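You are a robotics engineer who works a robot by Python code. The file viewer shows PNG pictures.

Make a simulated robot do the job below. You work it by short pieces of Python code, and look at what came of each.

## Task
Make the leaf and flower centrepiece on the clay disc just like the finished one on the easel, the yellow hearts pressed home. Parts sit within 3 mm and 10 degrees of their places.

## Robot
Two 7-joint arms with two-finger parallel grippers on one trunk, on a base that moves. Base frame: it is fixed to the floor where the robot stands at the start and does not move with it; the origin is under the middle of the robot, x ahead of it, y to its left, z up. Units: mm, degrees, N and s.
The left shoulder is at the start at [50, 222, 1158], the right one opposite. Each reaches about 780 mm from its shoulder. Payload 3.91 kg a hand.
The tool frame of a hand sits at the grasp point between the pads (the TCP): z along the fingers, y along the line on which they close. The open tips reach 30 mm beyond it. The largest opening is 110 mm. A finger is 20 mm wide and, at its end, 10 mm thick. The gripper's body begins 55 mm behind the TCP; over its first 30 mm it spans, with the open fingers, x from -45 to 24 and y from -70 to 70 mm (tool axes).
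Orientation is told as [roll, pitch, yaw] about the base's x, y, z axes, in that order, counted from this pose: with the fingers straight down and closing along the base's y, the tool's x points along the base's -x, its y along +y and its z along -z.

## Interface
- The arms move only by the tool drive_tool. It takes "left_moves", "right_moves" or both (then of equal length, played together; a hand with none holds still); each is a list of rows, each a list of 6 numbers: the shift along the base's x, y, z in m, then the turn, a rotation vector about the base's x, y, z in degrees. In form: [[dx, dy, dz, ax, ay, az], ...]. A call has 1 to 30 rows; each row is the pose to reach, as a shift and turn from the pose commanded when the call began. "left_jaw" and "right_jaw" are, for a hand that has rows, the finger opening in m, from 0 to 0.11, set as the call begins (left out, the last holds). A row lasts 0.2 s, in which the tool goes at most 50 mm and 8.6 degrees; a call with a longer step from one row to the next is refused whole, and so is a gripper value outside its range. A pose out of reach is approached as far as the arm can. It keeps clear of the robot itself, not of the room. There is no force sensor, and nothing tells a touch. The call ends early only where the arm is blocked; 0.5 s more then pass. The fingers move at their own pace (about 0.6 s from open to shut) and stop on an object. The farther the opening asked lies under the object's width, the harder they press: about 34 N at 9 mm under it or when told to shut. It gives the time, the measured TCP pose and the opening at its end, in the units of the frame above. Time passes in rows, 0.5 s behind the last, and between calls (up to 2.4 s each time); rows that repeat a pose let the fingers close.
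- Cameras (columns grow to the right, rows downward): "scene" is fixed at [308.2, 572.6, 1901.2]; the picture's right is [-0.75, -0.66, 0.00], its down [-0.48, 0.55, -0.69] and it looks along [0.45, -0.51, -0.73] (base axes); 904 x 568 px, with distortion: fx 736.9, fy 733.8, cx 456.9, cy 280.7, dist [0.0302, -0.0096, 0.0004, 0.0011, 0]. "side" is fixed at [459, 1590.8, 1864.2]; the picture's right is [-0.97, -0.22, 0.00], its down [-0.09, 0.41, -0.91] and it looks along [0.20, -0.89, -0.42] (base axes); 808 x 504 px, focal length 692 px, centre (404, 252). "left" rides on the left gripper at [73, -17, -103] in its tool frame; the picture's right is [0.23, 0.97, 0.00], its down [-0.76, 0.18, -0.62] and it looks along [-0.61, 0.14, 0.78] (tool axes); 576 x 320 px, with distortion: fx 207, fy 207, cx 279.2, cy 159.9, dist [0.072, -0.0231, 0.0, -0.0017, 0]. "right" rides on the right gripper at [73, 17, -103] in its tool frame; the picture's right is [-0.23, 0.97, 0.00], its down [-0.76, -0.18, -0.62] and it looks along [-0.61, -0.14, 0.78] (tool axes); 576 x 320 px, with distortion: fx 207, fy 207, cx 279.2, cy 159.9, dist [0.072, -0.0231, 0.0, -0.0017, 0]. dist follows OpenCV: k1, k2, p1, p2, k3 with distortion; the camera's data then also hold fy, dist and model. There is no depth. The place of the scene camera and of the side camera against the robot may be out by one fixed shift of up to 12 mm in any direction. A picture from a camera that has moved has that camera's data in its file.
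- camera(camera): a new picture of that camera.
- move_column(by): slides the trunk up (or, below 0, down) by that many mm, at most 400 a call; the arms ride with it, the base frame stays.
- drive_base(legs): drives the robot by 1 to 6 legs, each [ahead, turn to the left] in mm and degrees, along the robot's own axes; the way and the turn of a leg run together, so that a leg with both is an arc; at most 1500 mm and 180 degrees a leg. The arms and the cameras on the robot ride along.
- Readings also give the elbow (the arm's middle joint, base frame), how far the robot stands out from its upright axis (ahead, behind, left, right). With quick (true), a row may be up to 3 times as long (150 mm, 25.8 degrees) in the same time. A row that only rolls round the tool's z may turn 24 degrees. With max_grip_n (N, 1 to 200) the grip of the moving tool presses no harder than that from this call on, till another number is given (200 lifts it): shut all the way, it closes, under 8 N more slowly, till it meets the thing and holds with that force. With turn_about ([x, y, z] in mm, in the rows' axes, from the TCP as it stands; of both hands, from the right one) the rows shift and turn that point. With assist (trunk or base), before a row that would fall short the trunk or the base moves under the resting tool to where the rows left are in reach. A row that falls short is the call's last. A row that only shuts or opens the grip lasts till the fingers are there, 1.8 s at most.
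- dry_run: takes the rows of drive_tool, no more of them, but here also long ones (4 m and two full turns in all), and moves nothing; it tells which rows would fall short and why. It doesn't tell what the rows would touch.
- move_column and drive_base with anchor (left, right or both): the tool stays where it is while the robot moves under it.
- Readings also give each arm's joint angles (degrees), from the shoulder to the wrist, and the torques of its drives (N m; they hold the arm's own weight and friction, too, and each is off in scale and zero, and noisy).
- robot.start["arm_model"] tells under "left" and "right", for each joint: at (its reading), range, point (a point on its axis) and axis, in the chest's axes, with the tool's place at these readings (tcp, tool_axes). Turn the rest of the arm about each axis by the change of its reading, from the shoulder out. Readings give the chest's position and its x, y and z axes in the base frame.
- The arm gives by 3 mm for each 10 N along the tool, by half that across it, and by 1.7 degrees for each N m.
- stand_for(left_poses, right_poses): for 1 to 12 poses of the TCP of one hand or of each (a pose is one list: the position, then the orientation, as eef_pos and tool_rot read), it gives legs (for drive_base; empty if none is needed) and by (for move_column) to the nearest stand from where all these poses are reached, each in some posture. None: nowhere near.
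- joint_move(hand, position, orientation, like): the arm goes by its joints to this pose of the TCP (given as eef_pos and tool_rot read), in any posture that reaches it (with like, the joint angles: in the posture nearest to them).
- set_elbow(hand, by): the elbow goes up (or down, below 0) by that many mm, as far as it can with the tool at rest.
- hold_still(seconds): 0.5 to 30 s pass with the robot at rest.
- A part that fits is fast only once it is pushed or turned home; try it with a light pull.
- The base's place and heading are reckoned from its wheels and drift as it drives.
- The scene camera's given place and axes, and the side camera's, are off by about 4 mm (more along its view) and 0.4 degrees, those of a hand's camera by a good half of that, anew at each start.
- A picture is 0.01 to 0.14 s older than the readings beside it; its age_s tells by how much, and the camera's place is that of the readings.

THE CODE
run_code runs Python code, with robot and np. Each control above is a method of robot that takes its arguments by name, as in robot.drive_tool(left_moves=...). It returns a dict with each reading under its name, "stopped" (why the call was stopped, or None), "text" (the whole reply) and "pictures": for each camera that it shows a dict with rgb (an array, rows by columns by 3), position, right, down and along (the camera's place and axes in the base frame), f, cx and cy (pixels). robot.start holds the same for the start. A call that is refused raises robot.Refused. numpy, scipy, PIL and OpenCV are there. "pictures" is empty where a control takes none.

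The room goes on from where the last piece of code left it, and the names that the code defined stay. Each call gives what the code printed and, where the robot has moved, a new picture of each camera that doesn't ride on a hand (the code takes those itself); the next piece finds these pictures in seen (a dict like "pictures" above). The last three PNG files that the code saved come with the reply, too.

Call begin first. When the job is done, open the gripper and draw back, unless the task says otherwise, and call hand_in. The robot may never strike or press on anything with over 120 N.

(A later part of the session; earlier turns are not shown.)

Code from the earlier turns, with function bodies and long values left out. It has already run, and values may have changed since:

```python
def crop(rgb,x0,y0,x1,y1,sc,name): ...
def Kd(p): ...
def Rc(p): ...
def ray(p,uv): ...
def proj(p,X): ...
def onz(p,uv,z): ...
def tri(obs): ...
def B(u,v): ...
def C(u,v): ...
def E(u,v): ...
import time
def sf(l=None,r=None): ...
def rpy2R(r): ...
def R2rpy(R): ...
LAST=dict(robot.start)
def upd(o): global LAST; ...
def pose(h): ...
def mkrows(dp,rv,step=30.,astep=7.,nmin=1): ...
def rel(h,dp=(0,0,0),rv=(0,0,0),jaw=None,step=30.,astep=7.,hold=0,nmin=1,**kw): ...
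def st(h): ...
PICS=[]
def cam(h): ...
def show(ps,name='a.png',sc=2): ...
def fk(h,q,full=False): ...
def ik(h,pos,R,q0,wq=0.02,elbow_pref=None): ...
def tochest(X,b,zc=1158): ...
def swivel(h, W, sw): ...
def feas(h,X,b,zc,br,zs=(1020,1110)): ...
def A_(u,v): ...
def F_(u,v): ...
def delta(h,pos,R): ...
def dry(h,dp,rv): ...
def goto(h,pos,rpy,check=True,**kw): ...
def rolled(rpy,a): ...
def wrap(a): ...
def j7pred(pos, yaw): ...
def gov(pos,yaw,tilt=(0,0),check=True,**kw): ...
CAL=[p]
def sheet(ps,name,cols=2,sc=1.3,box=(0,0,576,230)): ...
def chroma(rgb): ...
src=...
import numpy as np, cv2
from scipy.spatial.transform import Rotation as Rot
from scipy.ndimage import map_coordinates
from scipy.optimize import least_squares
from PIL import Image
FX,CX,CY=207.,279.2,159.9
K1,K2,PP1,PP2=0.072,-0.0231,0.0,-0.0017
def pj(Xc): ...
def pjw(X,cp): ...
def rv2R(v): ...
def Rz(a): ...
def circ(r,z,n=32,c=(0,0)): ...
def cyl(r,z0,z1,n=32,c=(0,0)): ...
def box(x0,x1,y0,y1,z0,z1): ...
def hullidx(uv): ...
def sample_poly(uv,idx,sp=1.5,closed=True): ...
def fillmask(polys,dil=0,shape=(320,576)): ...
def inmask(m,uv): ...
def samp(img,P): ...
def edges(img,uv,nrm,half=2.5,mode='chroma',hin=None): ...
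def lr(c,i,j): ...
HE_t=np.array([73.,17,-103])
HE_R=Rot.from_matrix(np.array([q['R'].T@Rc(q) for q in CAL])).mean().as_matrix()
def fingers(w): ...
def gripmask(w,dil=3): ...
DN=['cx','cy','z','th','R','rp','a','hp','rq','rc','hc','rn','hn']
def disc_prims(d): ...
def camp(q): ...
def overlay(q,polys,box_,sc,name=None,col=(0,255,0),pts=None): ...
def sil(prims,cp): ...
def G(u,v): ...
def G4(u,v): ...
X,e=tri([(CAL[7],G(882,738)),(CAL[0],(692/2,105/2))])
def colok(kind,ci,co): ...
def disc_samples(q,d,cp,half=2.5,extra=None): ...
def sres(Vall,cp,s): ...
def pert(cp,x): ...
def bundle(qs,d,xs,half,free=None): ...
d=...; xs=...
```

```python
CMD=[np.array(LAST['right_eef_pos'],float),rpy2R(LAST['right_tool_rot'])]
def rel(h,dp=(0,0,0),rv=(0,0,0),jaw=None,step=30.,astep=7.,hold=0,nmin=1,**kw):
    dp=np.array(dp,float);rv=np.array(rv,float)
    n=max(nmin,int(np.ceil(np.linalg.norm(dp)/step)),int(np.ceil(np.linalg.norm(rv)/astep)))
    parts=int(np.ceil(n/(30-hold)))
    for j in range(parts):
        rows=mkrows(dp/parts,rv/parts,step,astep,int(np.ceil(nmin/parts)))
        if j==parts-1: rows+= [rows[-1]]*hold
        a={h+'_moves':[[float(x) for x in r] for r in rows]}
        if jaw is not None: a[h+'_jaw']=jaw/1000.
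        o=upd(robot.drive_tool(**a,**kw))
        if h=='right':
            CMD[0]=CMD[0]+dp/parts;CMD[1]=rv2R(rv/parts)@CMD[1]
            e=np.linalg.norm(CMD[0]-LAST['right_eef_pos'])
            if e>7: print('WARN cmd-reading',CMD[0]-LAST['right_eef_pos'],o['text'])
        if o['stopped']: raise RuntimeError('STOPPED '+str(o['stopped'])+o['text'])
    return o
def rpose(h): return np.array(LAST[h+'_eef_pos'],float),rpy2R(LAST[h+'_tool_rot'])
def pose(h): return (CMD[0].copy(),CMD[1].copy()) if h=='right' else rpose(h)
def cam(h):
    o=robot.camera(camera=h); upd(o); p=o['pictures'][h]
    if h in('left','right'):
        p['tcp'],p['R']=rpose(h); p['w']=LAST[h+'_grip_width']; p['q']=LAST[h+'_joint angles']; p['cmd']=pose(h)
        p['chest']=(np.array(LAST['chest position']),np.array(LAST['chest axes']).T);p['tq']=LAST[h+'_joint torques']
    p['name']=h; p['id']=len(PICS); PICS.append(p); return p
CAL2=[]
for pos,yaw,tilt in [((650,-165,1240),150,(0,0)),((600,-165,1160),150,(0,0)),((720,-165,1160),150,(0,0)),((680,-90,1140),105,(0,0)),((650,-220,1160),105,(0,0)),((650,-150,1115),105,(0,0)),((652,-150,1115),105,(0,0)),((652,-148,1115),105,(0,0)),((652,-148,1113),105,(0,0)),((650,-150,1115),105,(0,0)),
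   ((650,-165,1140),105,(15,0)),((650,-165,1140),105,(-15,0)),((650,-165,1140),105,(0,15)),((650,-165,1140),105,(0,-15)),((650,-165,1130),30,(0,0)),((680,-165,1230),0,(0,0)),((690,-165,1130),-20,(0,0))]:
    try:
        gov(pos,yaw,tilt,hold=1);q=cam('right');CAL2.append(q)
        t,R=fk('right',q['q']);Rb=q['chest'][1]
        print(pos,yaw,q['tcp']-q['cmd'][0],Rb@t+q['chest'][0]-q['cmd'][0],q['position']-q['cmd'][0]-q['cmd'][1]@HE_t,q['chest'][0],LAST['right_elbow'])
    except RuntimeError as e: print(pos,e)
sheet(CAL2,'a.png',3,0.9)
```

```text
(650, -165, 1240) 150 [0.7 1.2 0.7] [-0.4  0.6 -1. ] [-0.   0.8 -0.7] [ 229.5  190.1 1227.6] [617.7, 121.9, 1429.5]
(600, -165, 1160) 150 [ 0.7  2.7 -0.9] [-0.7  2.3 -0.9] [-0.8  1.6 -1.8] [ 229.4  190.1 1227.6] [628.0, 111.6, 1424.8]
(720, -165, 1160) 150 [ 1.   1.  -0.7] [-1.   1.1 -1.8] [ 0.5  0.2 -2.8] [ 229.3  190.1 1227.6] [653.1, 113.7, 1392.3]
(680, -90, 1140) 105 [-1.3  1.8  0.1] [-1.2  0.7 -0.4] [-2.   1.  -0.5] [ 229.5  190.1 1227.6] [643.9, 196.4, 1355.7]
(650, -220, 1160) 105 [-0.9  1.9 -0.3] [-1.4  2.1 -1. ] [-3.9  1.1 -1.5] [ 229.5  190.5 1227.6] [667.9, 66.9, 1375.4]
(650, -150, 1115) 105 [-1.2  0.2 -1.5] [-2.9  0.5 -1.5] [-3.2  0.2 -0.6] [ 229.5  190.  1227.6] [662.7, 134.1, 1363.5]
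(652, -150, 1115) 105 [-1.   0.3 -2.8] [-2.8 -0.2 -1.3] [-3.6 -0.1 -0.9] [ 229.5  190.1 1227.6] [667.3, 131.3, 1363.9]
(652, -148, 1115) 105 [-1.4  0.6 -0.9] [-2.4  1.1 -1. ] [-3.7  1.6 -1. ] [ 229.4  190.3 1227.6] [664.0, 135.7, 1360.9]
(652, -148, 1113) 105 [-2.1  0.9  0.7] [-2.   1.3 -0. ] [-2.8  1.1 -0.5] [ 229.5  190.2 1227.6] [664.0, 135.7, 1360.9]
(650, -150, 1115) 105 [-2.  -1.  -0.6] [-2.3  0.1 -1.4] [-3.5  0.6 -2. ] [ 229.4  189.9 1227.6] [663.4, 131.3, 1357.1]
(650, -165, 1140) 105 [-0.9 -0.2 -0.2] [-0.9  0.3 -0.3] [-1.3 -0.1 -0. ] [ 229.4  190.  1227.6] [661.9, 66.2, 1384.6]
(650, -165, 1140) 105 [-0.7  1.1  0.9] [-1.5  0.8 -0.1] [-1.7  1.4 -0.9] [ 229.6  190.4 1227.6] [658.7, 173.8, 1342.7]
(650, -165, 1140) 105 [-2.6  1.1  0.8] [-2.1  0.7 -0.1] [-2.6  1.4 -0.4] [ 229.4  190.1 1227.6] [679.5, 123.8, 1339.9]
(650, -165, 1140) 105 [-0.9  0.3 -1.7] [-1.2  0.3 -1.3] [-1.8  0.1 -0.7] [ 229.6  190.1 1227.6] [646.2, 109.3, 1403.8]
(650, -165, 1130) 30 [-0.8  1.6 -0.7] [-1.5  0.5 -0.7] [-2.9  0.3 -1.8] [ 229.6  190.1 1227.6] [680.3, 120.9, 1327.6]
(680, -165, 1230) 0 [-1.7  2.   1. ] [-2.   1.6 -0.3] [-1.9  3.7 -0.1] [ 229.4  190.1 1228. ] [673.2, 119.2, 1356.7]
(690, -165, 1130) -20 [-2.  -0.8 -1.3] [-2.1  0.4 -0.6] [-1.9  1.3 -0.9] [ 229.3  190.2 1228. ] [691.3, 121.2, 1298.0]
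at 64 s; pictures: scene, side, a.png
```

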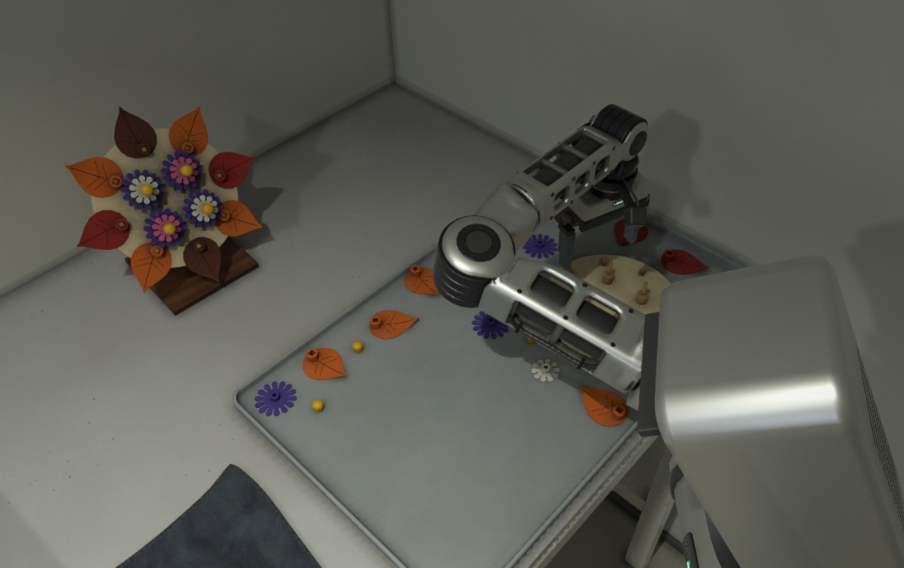

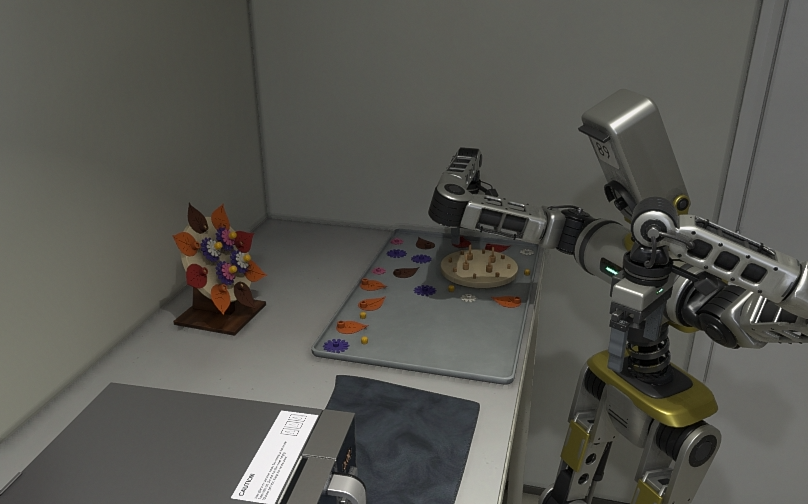

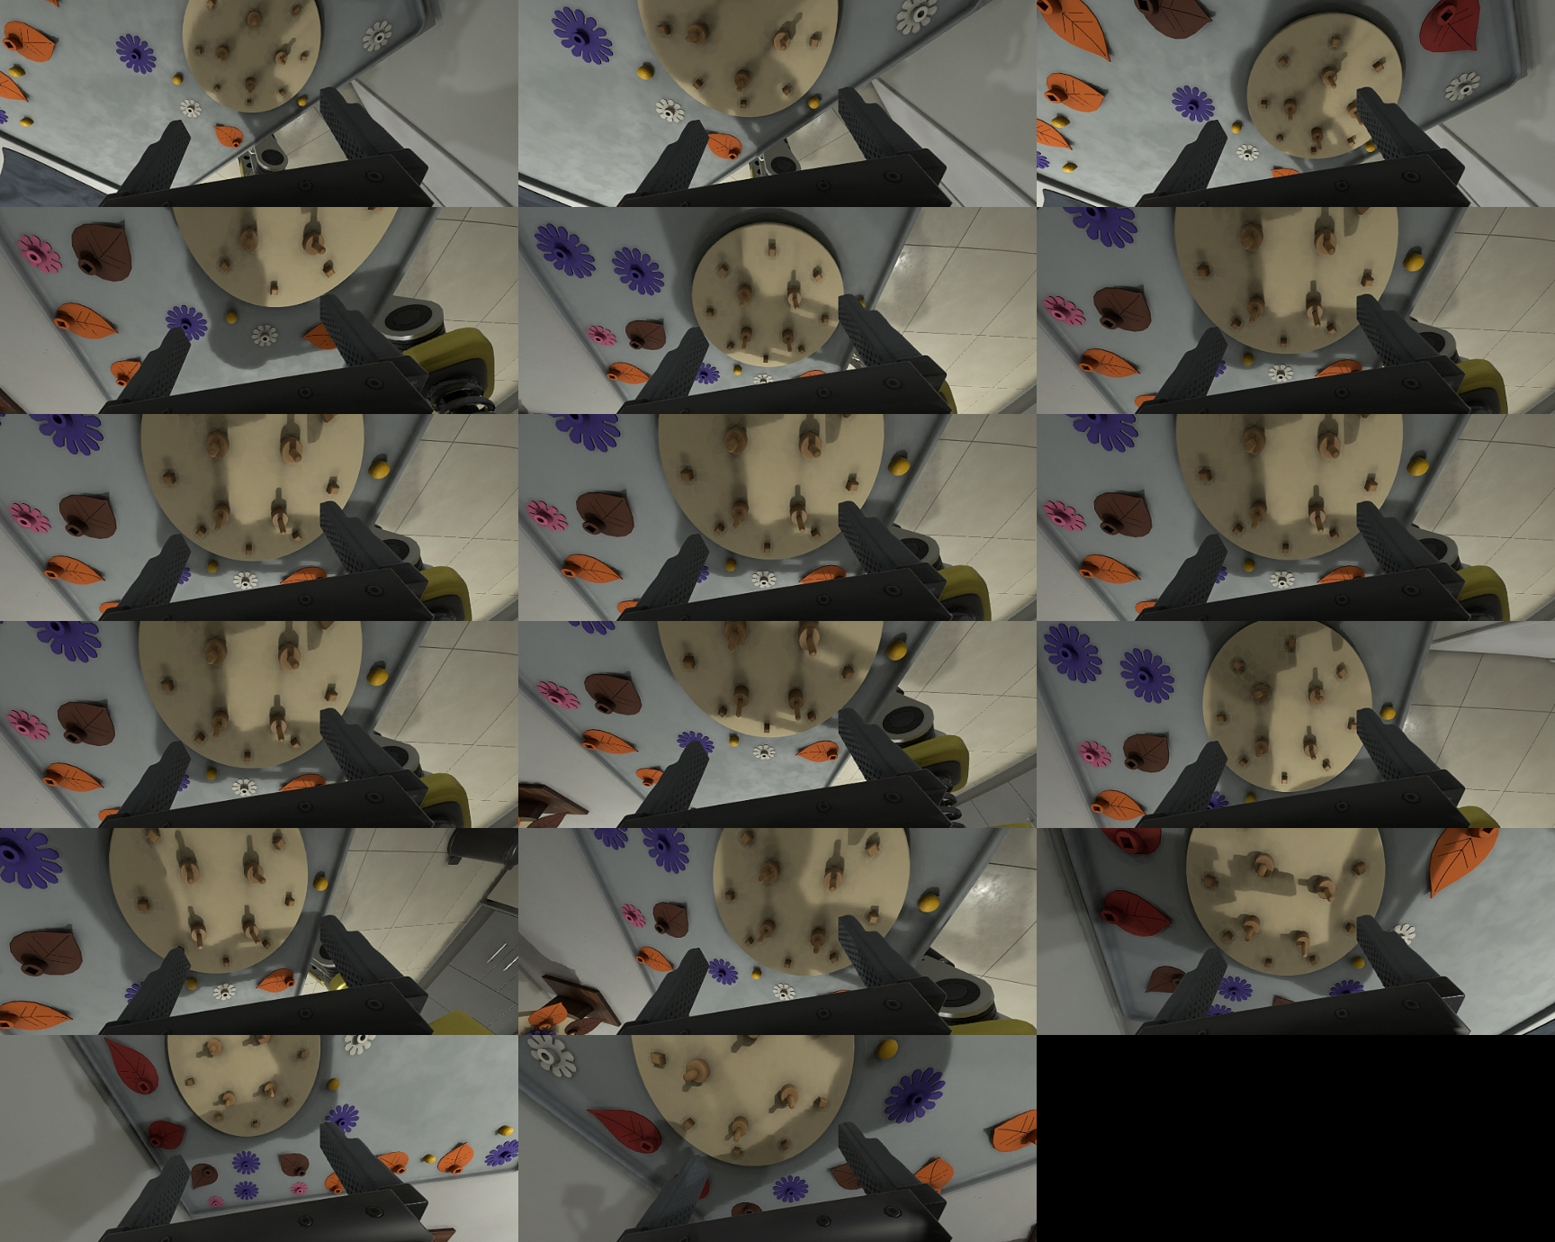

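```python
def fkpose(q):
    t,R=fk('right',q['q']);ch=q.get('chest',(np.array([229.5,190.1,1227.6]),np.array(LAST['chest axes']).T))
    u,_,vt=np.linalg.svd(ch[1]@R);return ch[1]@t+ch[0],u@vt
def fitview(q,d,cp0,halves=(5,4,3,2.5,2.5),sig=(3,3,3,.5,.5,.5),extra=None):
    x=np.zeros(6);V=np.vstack([V for k,V in disc_prims(d)])
    for half in halves:
        s=disc_samples(q,d,pert(cp0,x),half,extra)
        r=least_squares(lambda x:np.r_[sres(V,pert(cp0,x),s)/0.4,x/np.array(sig)],x,loss='soft_l1',max_nfev=15);x=r.x
    return pert(cp0,x),len(s),float(np.std(sres(V,pert(cp0,x),s)))
ALL=CAL+CAL2
he=(np.array([72.8,18.6,-102.6]),rv2R([0,-.55,0])@HE_R)
def hecam(tp,he): return (tp[0]+tp[1]@he[0],tp[1]@he[1])
cps=[]
for q in ALL:
    c,n,e=fitview(q,d,hecam(fkpose(q),he),(7,6,5,4,3,2.5,2.5));cps.append(c);print(n,round(e,2),end='; ')
def solvehe(qs,cps,src,d):
    o=d[:3]
    def f(v):
        r=[];Rw=rv2R(v[4:7])
        for q,c in zip(qs,cps):
            cw=(o+v[1:4]+Rw@(c[0]-o)*v[0],Rw@c[1]);h=hecam(src(q),(v[7:10],rv2R(v[10:13])@HE_R))
            r.append(cw[0]-h[0]);r.append(np.degrees(Rot.from_matrix(cw[1]@h[1].T).as_rotvec())*4)
        r.append((v[7:10]-HE_t)*0.1)
        return np.concatenate(r)
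    s=least_squares(f,np.r_[1,np.zeros(6),HE_t,np.zeros(3)]);return s.x,s.fun[:-3].reshape(-1,6)
print()
with np.printoptions(precision=3):
    for nm,sr,qs,cs in [('fk',fkpose,ALL,cps),('read',lambda q:(q['tcp'],q['R']),ALL,cps),('cmd',lambda q:q['cmd'],CAL2,cps[10:]),('pic',lambda q:(q['position']-Rc(q)@HE_R.T@HE_t,Rc(q)@HE_R.T),ALL,cps)]:
        v,r=solvehe(qs,cs,sr,d);print(nm,v,r.std(0))
        if nm in('cmd','fk'): print(r.round(2))
```

```text
544 0.22; 584 0.21; 665 0.21; 547 0.24; 671 0.22; 608 0.28; 568 0.2; 659 0.25; 568 0.26; 512 0.21; 457 0.22; 497 0.27; 553 0.25; 374 0.24; 536 0.24; 630 0.28; 621 0.27; 631 0.27; 632 0.27; 632 0.27; 627 0.24; 571 0.3; 582 0.24; 663 0.26; 646 0.26; 398 0.27; 580 0.26; 
fk [   1.049    0.08     0.94    -8.502    0.172   -0.022   -0.375   76.495   20.099 -105.005    0.078   -0.61     0.324] [0.498 0.507 0.541 0.461 0.431 0.371]
[[-0.31 -0.07 -0.53  0.56  0.11 -0.42]
 [-0.23 -0.15 -0.69  0.45 -0.38  0.22]
 [ 0.72 -0.42  0.38  0.5   0.21 -0.15]
 [ 0.19 -0.08  0.82  0.18  0.37 -0.46]
 [ 0.01 -0.19  0.72  0.68 -0.04 -0.46]
 [-0.96 -0.   -1.01  0.43 -0.33 -0.26]
 [-0.86 -0.26 -0.34 -0.11 -0.18 -0.95]
 [-0.08  0.01 -0.96  0.3  -0.19  0.27]
 [-0.89 -0.15  0.29  0.1  -0.71  0.25]
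 [ 0.65  0.68 -0.6  -0.34  0.2   1.07]
 [ 0.65  0.63  0.07 -0.75  0.27  0.29]
 [-0.53 -0.27  0.57 -0.17 -0.92  0.29]
 [-0.09 -0.01 -0.45 -0.04  0.23  0.1 ]
 [ 0.82  0.09  0.17 -0.46  0.71 -0.21]
 [-0.32 -0.78 -0.53  0.41  0.23 -0.06]
 [ 0.58  0.18  0.9  -0.41  0.06  0.53]
 [ 0.41  0.08  0.52  0.11 -0.32  0.23]
 [ 0.21  0.16  0.42 -0.31  0.04  0.04]
 [-0.13 -0.08  0.48 -0.25 -0.08 -0.08]
 [ 0.39  0.06  0.55 -0.37  0.13  0.03]
 [-0.21 -0.06  0.2   0.47 -0.06 -0.31]
 [-0.32 -0.38 -0.46  0.27 -0.41 -0.17]
 [ 0.19 -0.07 -0.06  0.18  0.72  0.34]
 [-0.1  -0.34 -0.08  0.41 -0.91  0.1 ]
 [ 0.11 -0.66 -0.3   0.38 -0.26 -0.06]
 [-0.55  2.07 -0.43 -1.37 -0.27 -0.04]
 [ 0.65 -0.01  0.37 -0.37  0.82 -0.  ]]
read [   1.054    0.639    1.251   -9.085    0.151   -0.017   -0.473   76.649   20.23  -105.316    0.079   -0.607    0.419] [0.776 0.942 0.875 0.494 0.454 0.357]
cmd [   1.049    2.06    -0.007   -8.63     0.309   -0.216   -0.633   77.255   20.99  -104.127    0.432   -0.714    0.432] [0.725 0.913 0.688 0.644 0.604 0.561]
[[ 1.29  0.2  -0.27 -0.68  0.62  0.76]
 [ 0.21  1.4   0.01  0.18 -0.57  1.18]
 [ 0.48 -0.18 -1.53  0.25  0.82  0.68]
 [ 1.28  0.08  0.78 -0.64  0.57 -0.47]
 [-0.55  0.52 -1.02  0.56 -0.09  0.18]
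 [-0.84  0.16  0.07 -0.53  0.06  0.11]
 [-0.63 -0.53  0.01 -0.26 -0.11  0.23]
 [-0.66  0.76  0.18 -0.48 -0.24  0.02]
 [-0.39  0.65  1.18 -0.41 -0.11  0.17]
 [-0.35 -0.53 -0.18 -0.26  0.05 -0.02]
 [ 0.93 -0.56  0.85  0.16  0.49  0.35]
 [-0.75  0.1  -0.   -0.03 -1.13 -0.28]
 [-0.65 -0.31  0.41  0.66 -0.14  0.08]
 [-0.1  -0.74 -0.77  0.41 -1.15 -0.04]
 [ 0.48 -1.57 -0.65  1.76 -0.72 -0.84]
 [-0.64  2.11  0.16 -0.84 -0.33 -1.13]
 [ 0.87 -1.56  0.77  0.73  0.99 -0.63]]
pic [   1.053   -0.395    1.363  -10.307    0.175   -0.003   -0.549   76.66    20.017 -104.209    0.086   -0.617    0.5  ] [0.689 0.618 0.582 0.469 0.484 0.397]
at 64 s; pictures: none, as the robot has not moved
```

```python
v,r=solvehe(ALL,cps,fkpose,d);o=d[:3].copy();sc=v[0]
HE_R0=HE_R.copy();HE_t=v[7:10].copy();HE_R=rv2R(v[10:13])@HE_R0
Rwz=Rz(v[6])
d2=d.copy();d2[:3]=o+v[1:4];d2[3]+=v[6];d2[4:]*=sc
cps=[(d2[:3]+Rwz@(c[0]-o)*sc,Rwz@c[1]) for c in cps]
# refine shape with all views
for it in range(2):
    ss=[disc_samples(q,d2,c) for q,c in zip(ALL,cps)]
    fr=[4,6,7,8,9,10,11,12]
    def f(x):
        dd=d2.copy();dd[fr]=x;V=np.vstack([V for k,V in disc_prims(dd)]);return np.concatenate([sres(V,c,s)/0.4 for c,s in zip(cps,ss)])
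    d2[fr]=least_squares(f,d2[fr],loss='soft_l1').x
    cps=[fitview(q,d2,c,(2.5,))[0] for q,c in zip(ALL,cps)]
DP=d2.copy();print(dict(zip(DN,DP.round(2).tolist())))
for q,c in zip(ALL,cps): q['cp']=c
overlay(CAL[4],sil([(0,V) for V in fingers(110)],(HE_t,HE_R)),(130,60,460,220),4,'a.png')
a=cv2.resize(CAL[4]['rgb'][10:110,40:170],None,fx=6,fy=6,interpolation=cv2.INTER_CUBIC)
b=cv2.resize(CAL[4]['rgb'][45:145,415:545],None,fx=6,fy=6,interpolation=cv2.INTER_CUBIC)
c_=cv2.resize(CAL2[12]['rgb'][95:195,0:130],None,fx=6,fy=6,interpolation=cv2.INTER_CUBIC)
e=cv2.resize(CAL[5]['rgb'][0:100,20:150],None,fx=6,fy=6,interpolation=cv2.INTER_CUBIC)
Image.fromarray(np.vstack([np.hstack([a,b]),np.hstack([c_,e])])).save('b.png')
```

```text
{'cx': 647.49, 'cy': -165.96, 'z': 1016.79, 'th': 43.27, 'R': 106.69, 'rp': 82.76, 'a': 7.65, 'hp': 10.44, 'rq': 45.91, 'rc': 8.9, 'hc': 15.84, 'rn': 2.85, 'hn': 42.75}
at 64 s; pictures: a.png, b.png
```

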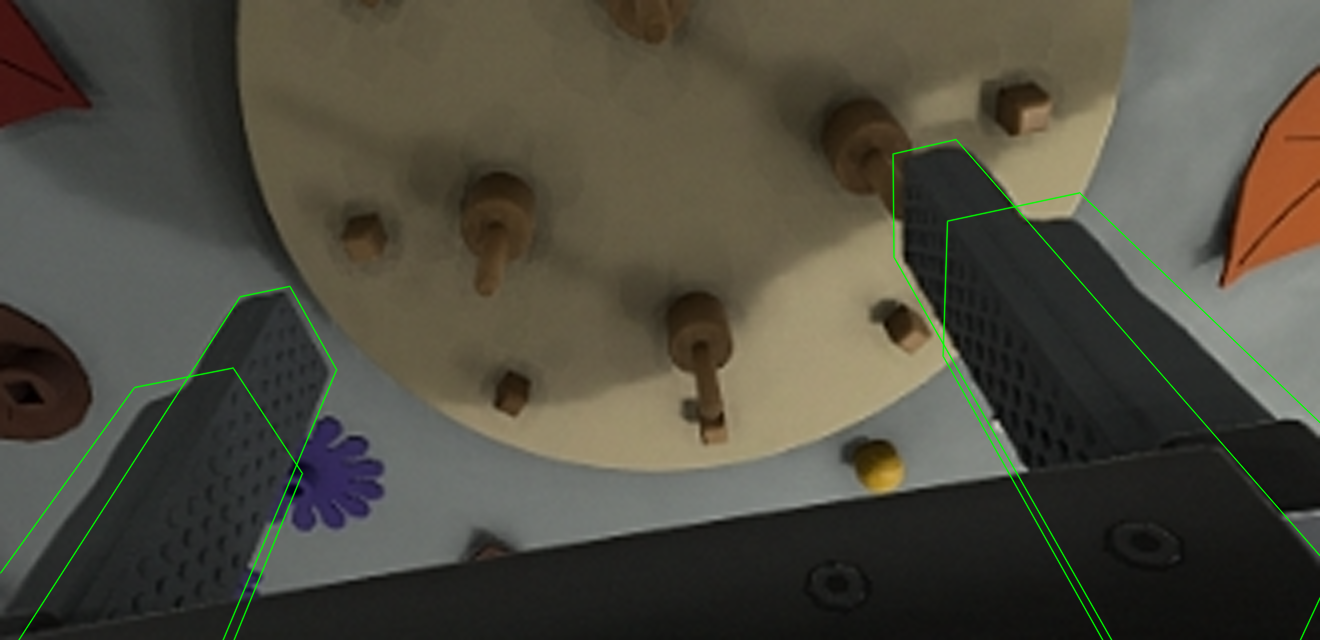

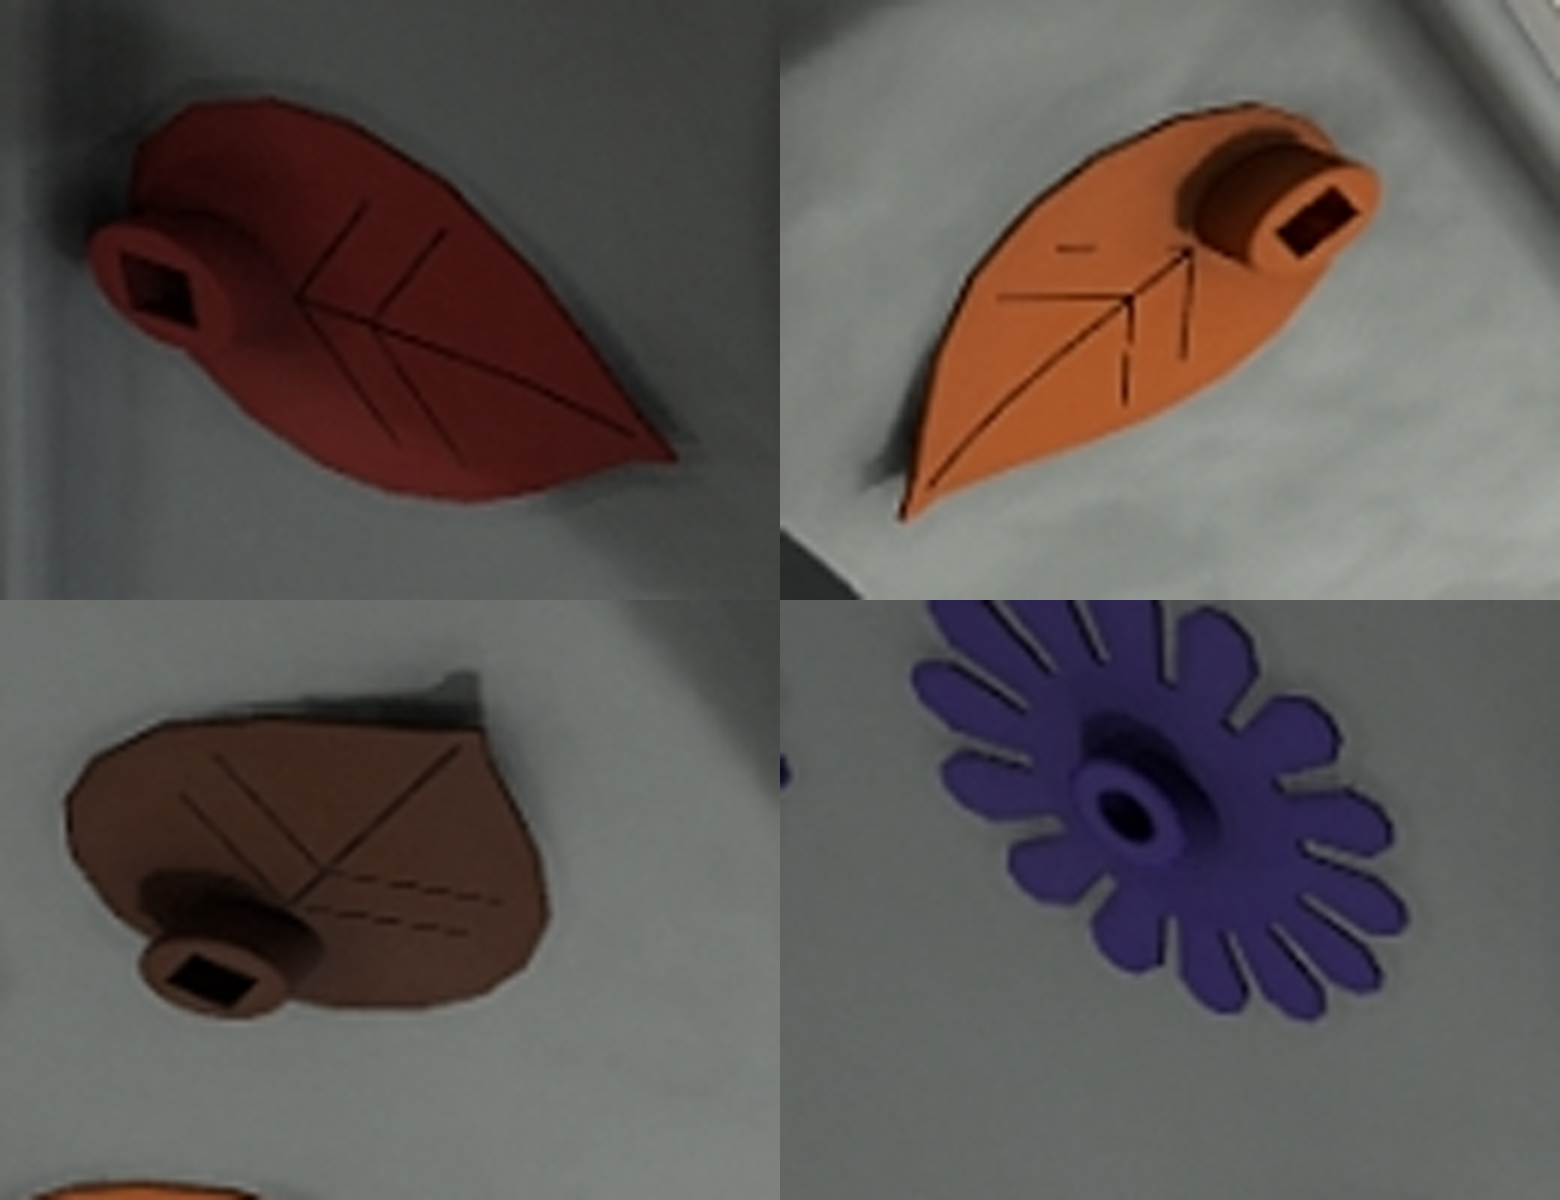

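```python
def ortho(q,x0,x1,y0,y1,z,res=0.5,cp=None):
    # picture seen from above: columns = +x, rows = -y
    cp=cp or q['cp']
    X,Y=np.meshgrid(np.arange(x0,x1,res),np.arange(y1,y0,-res));P=np.stack([X,Y,np.full_like(X,z)],-1)
    Xc=(P-cp[0])@cp[1];uv=pj(Xc).astype(np.float32)
    im=cv2.remap(q['rgb'],uv[...,0],uv[...,1],cv2.INTER_CUBIC)
    m=cv2.remap(1-gripmask(q['w'],2),uv[...,0],uv[...,1],cv2.INTER_NEAREST)*(Xc[...,2]>20)*((Xc[...,0]**2+Xc[...,1]**2)<3*Xc[...,2]**2)
    dist=np.linalg.norm(P-cp[0],axis=-1);w=m*(cp[0][2]-z)**2/dist**3
    return im,w
def mosaic(qs,x0,x1,y0,y1,z,res,name):
    best=None
    for q in qs:
        im,w=ortho(q,x0,x1,y0,y1,z,res)
        if best is None: best,bw=im*(w>0)[...,None].astype(np.uint8),w
        else: k=w>bw;best[k]=im[k];bw=np.maximum(bw,w)
    best=np.clip(best*1.4,0,255).astype(np.uint8)
    for x in range(int(np.ceil(x0/50)*50),int(x1),50):
        u=int((x-x0)/res);best[:,u]=best[:,u]//2+90;cv2.putText(best,str(x),(u+2,12),0,0.45,(255,255,0),1)
    for y in range(int(np.ceil(y0/50)*50),int(y1),50):
        v=min(int((y1-y)/res),best.shape[0]-1);best[v]=best[v]//2+90;cv2.putText(best,str(y),(2,v-2),0,0.45,(255,255,0),1)
    Image.fromarray(best).save(name)
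mosaic(ALL,440,1000,-450,360,1000,0.6,'a.png')
```

```text
at 64 s; pictures: a.png
```

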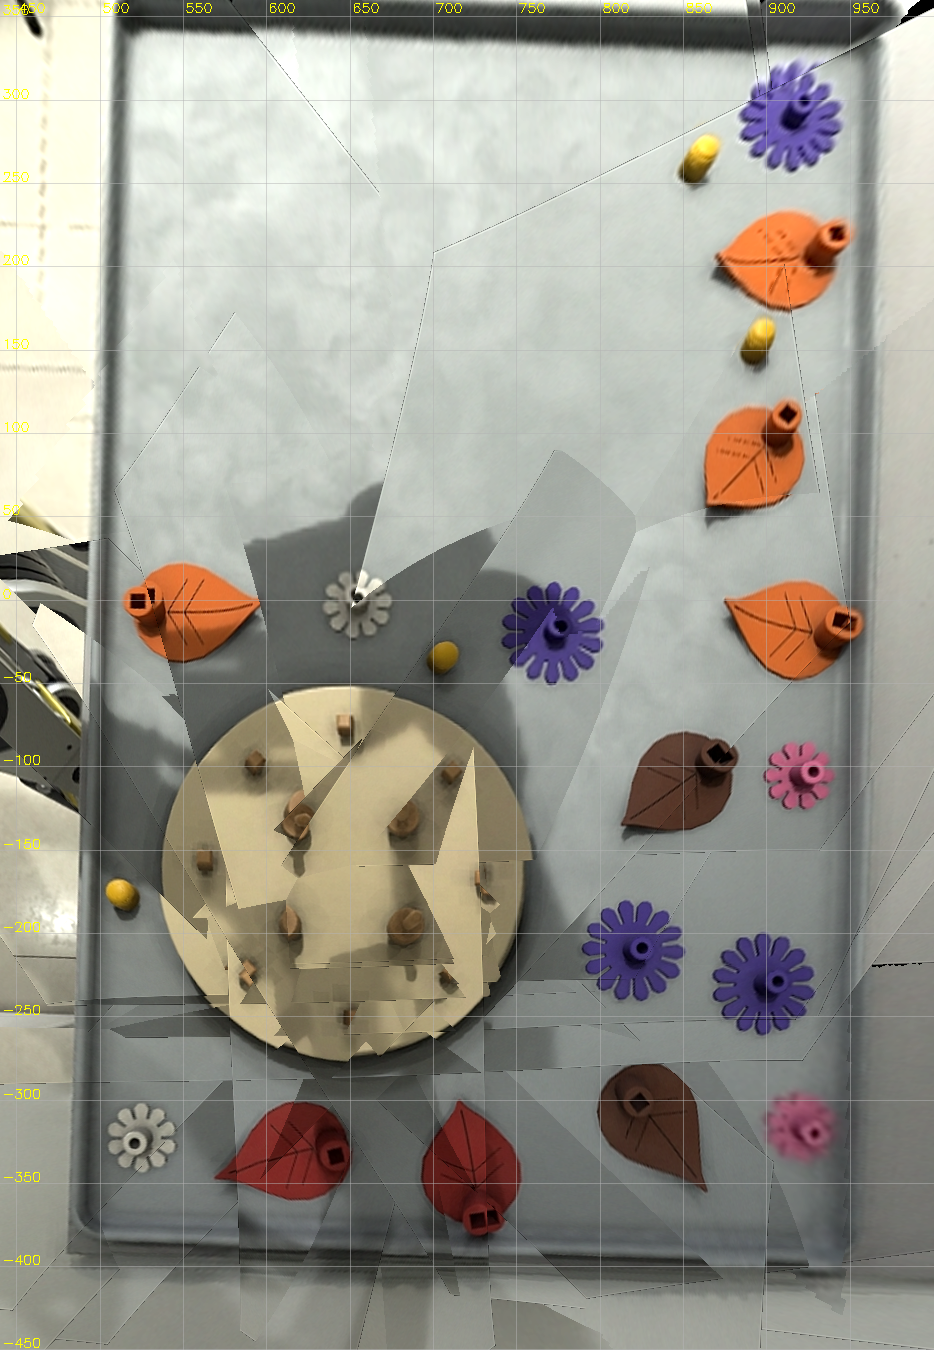

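```python
src2 = r'''
LANG=np.radians([0,4,10,20,33,48,63,78,93,108,123,138,153,167,180])
def leaf_geom(s):
    # s: 15 polar radii, curl, x0, thick, boss r, boss h, hole side
    r=s[:15];curl,x0,th,rb,hb,a=s[15:21]
    x=18+r*np.cos(LANG);y=r*np.sin(LANG)
    x=np.r_[x,x[-2:0:-1]];y=np.r_[y,-y[-2:0:-1]]
    z=curl*(np.maximum(x-x0,0)/(67-x0))**2
    top=np.c_[x,y,z+1.5];bot=np.c_[x,y,z+1.5-th]
    return dict(top=top,bot=bot,boss=cyl(rb,1.5,hb,24),hole=np.array([[a,a,0],[-a,a,0],[-a,-a,0],[a,-a,0]])/2+[0,0,hb])
def flower_geom(s,n):
    R,ra,rbb,curl,th,rb,hb,rh=s[:8]
    ph=np.radians(np.linspace(-90,90,9));P=[]
    for k in range(n):
        pts=np.c_[R-ra+ra*np.cos(ph),rbb*np.sin(ph),np.full(9,curl+1.2)]
        r0=0.55*R;pts=np.vstack([[r0*np.cos(np.pi/n),-r0*np.sin(np.pi/n),1.2],pts])
        P.append(pts@Rz(360.*k/n).T)
    top=np.vstack(P)
    return dict(top=top,bot=top-[0,0,th],boss=cyl(rb,1.2,hb,24),hole=circ(rh,hb,20))
def heart_geom(s):
    r,h0,h1=s[:3]
    V=[circ(r,0,24)]+[circ(r*np.cos(a),h0+(h1-h0)*np.sin(a),24) for a in np.radians([0,15,30,45,60,75,88])]
    return dict(boss=np.vstack(V))
def geom(kind,s):
    if kind=='leaf': return leaf_geom(s)
    if kind=='big': return flower_geom(s,14)
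    if kind=='small': return flower_geom(s,10)
    return heart_geom(s)
def flat(g): return np.vstack([g[k] for k in('top','bot','boss','hole') if k in g])
def colname(n): return n.rstrip('0123456789')
def kindof(n): return dict(**{'or':'leaf'},br='leaf',red='leaf',pur='big',pink='small',wh='small',y='heart')[colname(n)]
def iscol(cn,c):
    a=lr(c,0,1);b=lr(c,1,2)
    if cn=='or': return (a>0.5)&(b>0.4)
    if cn=='br': return (a>0.25)&(a<0.8)&(b>0.05)
    if cn=='red': return (a>0.7)
    if cn=='pur': return (b<-0.35)
    if cn=='pink': return (a>0.35)&(b<-0.02)
    if cn=='wh': return (abs(a)<0.1)&(b>0.03)&(b<0.25)
    if cn=='y': return (b>0.8)&(a<0.55)
def part_samples(img,name,s,cp,occ,half=2.5,use=('out','boss','hole')):
    # cp: camera pose in the part's frame
    kind=kindof(name);cn=colname(name);g=geom(kind,s);V=flat(g);uv=pjw(V,cp);out=[]
    if ((V-cp[0])@cp[1])[:,2].min()<30: return np.zeros((0,8))
    off={};o=0
    for k in('top','bot','boss','hole'):
        if k in g: off[k]=o;o+=len(g[k])
    mode='lum' if cn=='wh' else 'chroma'
    bi=off['boss']+hullidx(uv[off['boss']:off['boss']+len(g['boss'])])
    def add(a,b,f,n,ok,mode,typ,half,hin=None):
        P=uv[a]*(1-f[:,None])+uv[b]*f[:,None]
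        ok=ok(P,n)&~inmask(occ,P)&~inmask(occ,P+2*n)
        if not ok.any(): return
        a,b,f,n,P=a[ok],b[ok],f[ok],n[ok],P[ok]
        t,con,ci,co=edges(img,P,n,half,mode,hin)
        if typ==2: k=(con>6)&(ci.sum(1)<0.75*co.sum(1))&iscol(cn,co)
        elif cn=='wh': k=(con>15)&(ci.sum(1)>co.sum(1))&iscol(cn,ci)
        else: k=(con>4)&iscol(cn,ci)&~iscol(cn,co)
        out.append(np.c_[a,b,f,n,P+n*t[:,None],np.full(len(a),typ)][k])
    if 'top' in g:
        M=len(g['top']);ti=np.arange(M)
        if 'out' in use:
            a,b,f,n=sample_poly(uv,ti,1.3)
            dn=((uv[a+M]-uv[a])*n).sum(1)>0
            keep=np.ones(len(a),bool) if kind=='leaf' else ((a%10>=2)&(a%10<=7))
            a=a+M*dn;b=b+M*dn;bm=fillmask([uv[bi]],2)
            add(a,b,f,n,lambda P,n:keep&~inmask(bm,P),mode,0,half,min(half,2.5))
        if 'boss' in use:
            om=fillmask([uv[ti]],1);a,b,f,n=sample_poly(uv,bi,1.0)
            add(a,b,f,n,lambda P,n:~inmask(om,P+n*1.0)&~inmask(om,P+n*2.5),mode,1,half,min(half,2.5))
        if 'hole' in use:
            hi=off['hole']+np.arange(len(g['hole']));a,b,f,n=sample_poly(uv,hi,0.7)
            keep=((f>0.2)&(f<0.8)) if kind=='leaf' else np.ones(len(a),bool)
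            add(a,b,f,n,lambda P,n:keep,'lum',2,min(half,2.25),min(half,2.25))
    else:
        a,b,f,n=sample_poly(uv,bi,1.0);add(a,b,f,n,lambda P,n:np.ones(len(P),bool),mode,1,half)
    return np.vstack(out) if out else np.zeros((0,8))
def inpart(cp,pp): return (pp[1].T@(cp[0]-pp[0]),pp[1].T@cp[1])
def part_polys(name,s,cp):
    g=geom(kindof(name),s);o=[]
    for k,V in g.items():
        uv=pjw(V,cp)
        if k=='boss':
            o.append(uv[hullidx(uv)])
            if 'top' in g: o.append(uv[len(uv)//2:])
        elif k!='bot': o.append(uv)
    return o
'''
open('vis2.py','w').write(src2);exec(src2)
SH={'leaf':np.array([49,44,39.5,35,32,30,29,29,29,29.5,30,30.5,31,31.5,32, 7,25,0.6,9.5,12,9.2]),
    'big':np.array([30.5,5,4.3,0,0.5,7,9,3.5]),'small':np.array([20.5,4,4,0,0.5,6.5,8,3.5]),'heart':np.array([8.5,9,16.])}
ZT=998.
PP={'or1':[528,-5,1],'or2':[937,-20,167],'or3':[905,103,-131],'or4':[930,209,-175],'br1':[821,-298,-53],'br2':[866,-97,-143],'red1':[727,-364,99],'red2':[636,-330,-166],
 'pur1':[899,-231,3],'pur2':[820,-210,0],'pur3':[772,-20,13],'pur4':[914,290,10],'pink1':[920,-315,0],'pink2':[920,-106,0],'wh1':[525,-323,18],'wh2':[654,-2,0],
 'y1':[857,258,0],'y2':[893,150,0],'y3':[705,-36,0],'y4':[514,-176,0]}
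PP={k:np.array(v,float) for k,v in PP.items()}
def ppose(v,z=None): return (np.array([v[0],v[1],ZT if z is None else z]),Rz(v[2]))
def discmask(cp,dil=2): return fillmask(sil(disc_prims(DP),cp),dil)
for q in ALL: q['occ']=gripmask(q['w'])|discmask(q['cp']);q['f32']=q['rgb'].astype(float)
def fitshape(kind,names,free,halves,qs,zfree=True,maxd=330):
    global ZT
    for half in halves:
        data=[]
        for i,n in enumerate(names):
            for q in qs:
                cp=inpart(q['cp'],ppose(PP[n]))
                if np.linalg.norm(cp[0])>maxd or cp[0][2]/np.linalg.norm(cp[0])<0.55: continue
                s=part_samples(q['f32'],n,SH[kind],cp,q['occ'],half)
                if len(s)>15: data.append((i,q['cp'],s))
        nf=len(free);s0=SH[kind].copy();x0=np.r_[s0[free],ZT,np.concatenate([PP[n] for n in names])]
        def f(x):
            s_=s0.copy();s_[free]=x[:nf];V=flat(geom(kind,s_));z=x[nf] if zfree else ZT
            return np.concatenate([sres(V,inpart(c,ppose(x[nf+1+3*i:nf+4+3*i],z)),s)/0.5 for i,c,s in data]+[(x-x0)*0.3])
        r=least_squares(f,x0,loss='soft_l1',max_nfev=10);x=r.x
        SH[kind][free]=x[:nf]
        if zfree: ZT=x[nf]
        for i,n in enumerate(names): PP[n]=x[nf+1+3*i:nf+4+3*i]
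    print(kind,len(data),'mad',round(float(np.median(abs(r.fun))*0.5),2),'ZT',round(ZT,2),SH[kind].round(2).tolist(),{n:PP[n].round(1).tolist() for n in names})
t0=time.time()
LN=['or1','br1','br2','red1','red2']
fitshape('leaf',LN,[],(6,5),ALL,False)
fitshape('leaf',LN,list(range(21)),(4,3,2.5,2.5),ALL)
print(time.time()-t0)
overlay(CAL[4],part_polys('or1',SH['leaf'],inpart(CAL[4]['cp'],ppose(PP['or1']))),(415,45,545,145),7,'a.png')
overlay(CAL2[12],part_polys('br2',SH['leaf'],inpart(CAL2[12]['cp'],ppose(PP['br2']))),(0,95,130,195),7,'b.png')
```

```text
leaf 17 mad 0.37 ZT 998.0 [49.0, 44.0, 39.5, 35.0, 32.0, 30.0, 29.0, 29.0, 29.0, 29.5, 30.0, 30.5, 31.0, 31.5, 32.0, 7.0, 25.0, 0.6, 9.5, 12.0, 9.2] {'or1': [530.4, -6.6, 0.8], 'br1': [818.2, -294.7, -52.7], 'br2': [865.1, -97.3, -143.9], 'red1': [726.6, -362.7, 99.9], 'red2': [637.2, -327.0, -165.9]}
leaf 17 mad 0.13 ZT 997.05 [51.45, 44.34, 39.73, 35.39, 32.39, 30.3, 29.96, 29.39, 29.63, 29.57, 29.59, 29.44, 29.76, 29.51, 29.24, 8.89, 30.42, 1.14, 8.51, 13.75, 8.51] {'or1': [529.9, -5.4, -0.2], 'br1': [818.0, -294.2, -52.7], 'br2': [865.6, -96.8, -143.8], 'red1': [726.8, -363.4, 99.7], 'red2': [638.0, -327.1, -165.9]}
4.223480224609375
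at 64 s; pictures: a.png, b.png
```

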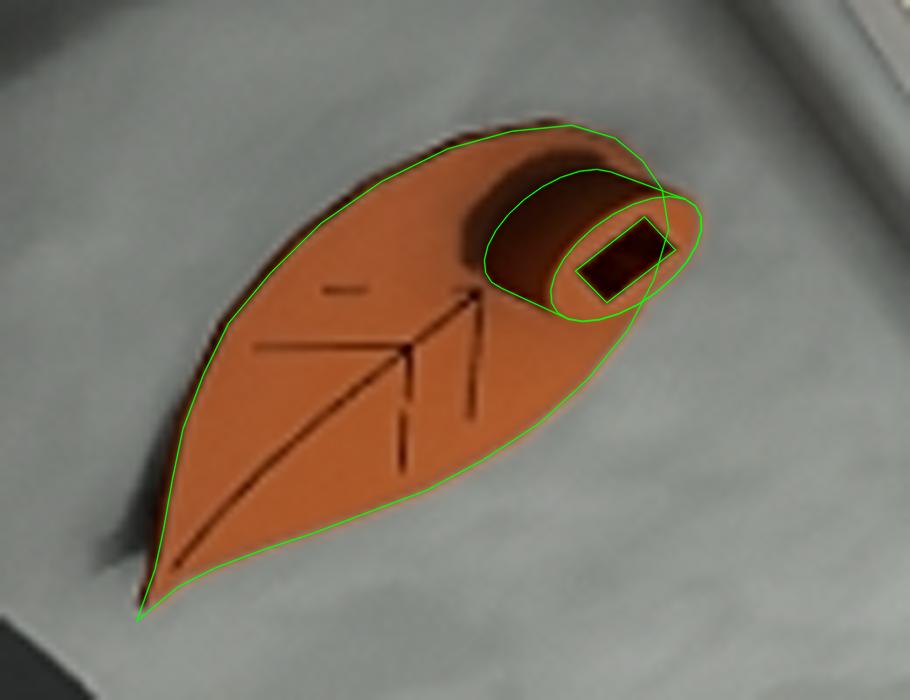

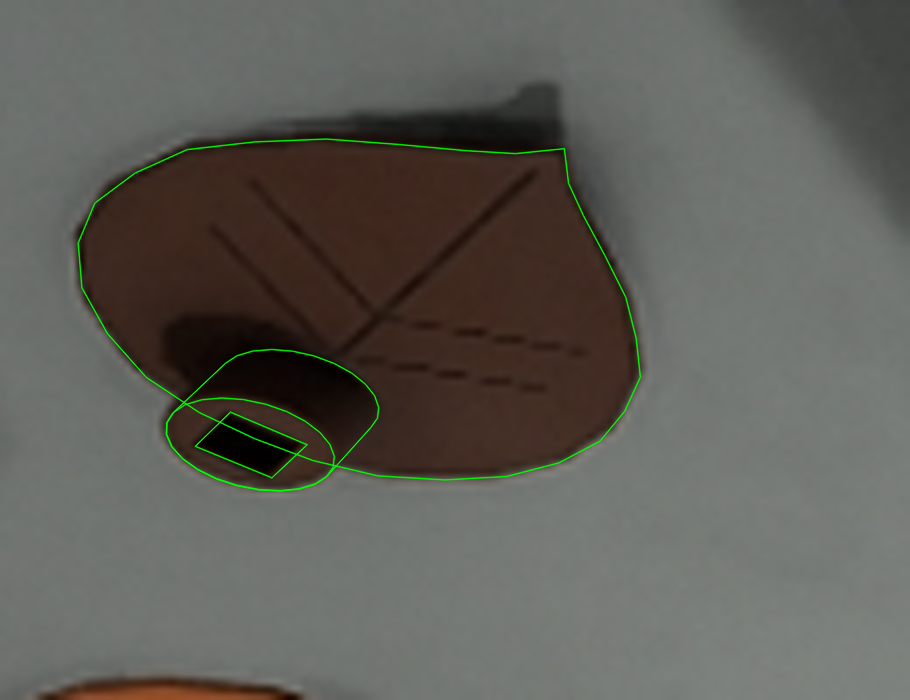

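```python
fitshape('big',['pur1','pur2','pur3'],[],(4,3),ALL,False)
fitshape('big',['pur1','pur2','pur3'],list(range(8)),(3,2.5,2.5),ALL,False)
fitshape('small',['pink2','wh1','wh2'],[],(4,3),ALL,False)
fitshape('small',['pink2','wh1','wh2'],list(range(8)),(3,2.5,2.5),ALL,False)
fitshape('heart',['y3','y4'],[0,1,2],(4,3,2.5,2.5),ALL,False)
def tile(ims,name,cols=2):
    ims=list(ims)
    while len(ims)%cols: ims.append(np.zeros_like(ims[0]))
    Image.fromarray(np.vstack([np.hstack(ims[i:i+cols]) for i in range(0,len(ims),cols)])).save(name)
def pview(q,n,pp=None,cp=None,W=100,sc=6,draw=True,extra=[]):
    cp=inpart(cp or q['cp'],pp or ppose(PP[n]));c=pjw(np.array([18 if kindof(n)=='leaf' else 0,0,5.]),cp)
    x0=int(np.clip(c[0]-W/2,0,576-W));y0=int(np.clip(c[1]-W/2,0,320-W))
    return overlay(q,(part_polys(n,SH[kindof(n)],cp) if draw else [])+extra,(x0,y0,x0+W,y0+W),sc)
tile([pview(CAL[5],'pur2'),pview(CAL[7],'wh2'),pview(CAL[7],'y3'),pview(CAL2[12],'pink2')],'a.png')
NEAR=[]
for yaw in (0,90,180,265):
    gov((850,-105,1085),yaw,hold=1);q=cam('right');NEAR.append(q);st('right')
sheet(NEAR,'b.png',2,1.3)
```

```text
big 16 mad 0.17 ZT 997.05 [30.5, 5.0, 4.3, 0.0, 0.5, 7.0, 9.0, 3.5] {'pur1': [899.0, -231.0, 3.0], 'pur2': [821.5, -209.4, -2.6], 'pur3': [772.6, -18.4, 10.9]}
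big 16 mad 0.12 ZT 997.05 [30.51, 5.06, 4.11, 0.8, 0.76, 7.0, 10.18, 3.35] {'pur1': [899.0, -231.0, 3.0], 'pur2': [820.9, -209.5, -2.7], 'pur3': [772.1, -18.7, 10.8]}
small 13 mad 0.29 ZT 997.05 [20.5, 4.0, 4.0, 0.0, 0.5, 6.5, 8.0, 3.5] {'pink2': [920.0, -106.0, 0.0], 'wh1': [523.0, -323.7, 17.9], 'wh2': [654.0, -0.1, 7.4]}
small 13 mad 0.2 ZT 997.05 [20.75, 3.32, 3.88, 0.73, -0.14, 6.5, 10.03, 3.18] {'pink2': [920.0, -106.0, 0.0], 'wh1': [523.6, -322.9, 18.3], 'wh2': [653.9, -1.1, 7.3]}
heart 29 mad 0.11 ZT 997.05 [7.43, 9.02, 15.45] {'y3': [704.7, -35.0, 1.8], 'y4': [514.4, -176.9, 1.7]}
right [848.4, -105.9, 1086.5] [-0.2, -0.2, -0.1] w 110.0 q [98.3, 18.8, 87.4, 82.3, 82.2, 90.6, 118.6] el [693.9, 141.3, 1270.3] t 66.7
right [849.1, -104.7, 1085.1] [-0.1, -0.3, 90.1] w 110.0 q [103.2, 18.9, 91.5, 82.2, 77.0, 86.3, 29.3] el [689.8, 132.6, 1291.0] t 69.7
right [848.8, -105.1, 1085.2] [-0.2, -0.1, -179.7] w 110.0 q [109.3, 19.4, 96.4, 81.9, 69.8, 80.6, -58.8] el [684.9, 131.8, 1314.9] t 72.6
right [848.5, -105.1, 1084.8] [-0.1, -0.2, -94.7] w 110.0 q [118.2, 20.5, 103.4, 82.3, 58.9, 72.3, -140.0] el [674.2, 113.2, 1351.6] t 75.5
at 75 s; pictures: scene, side, a.png, b.png
```

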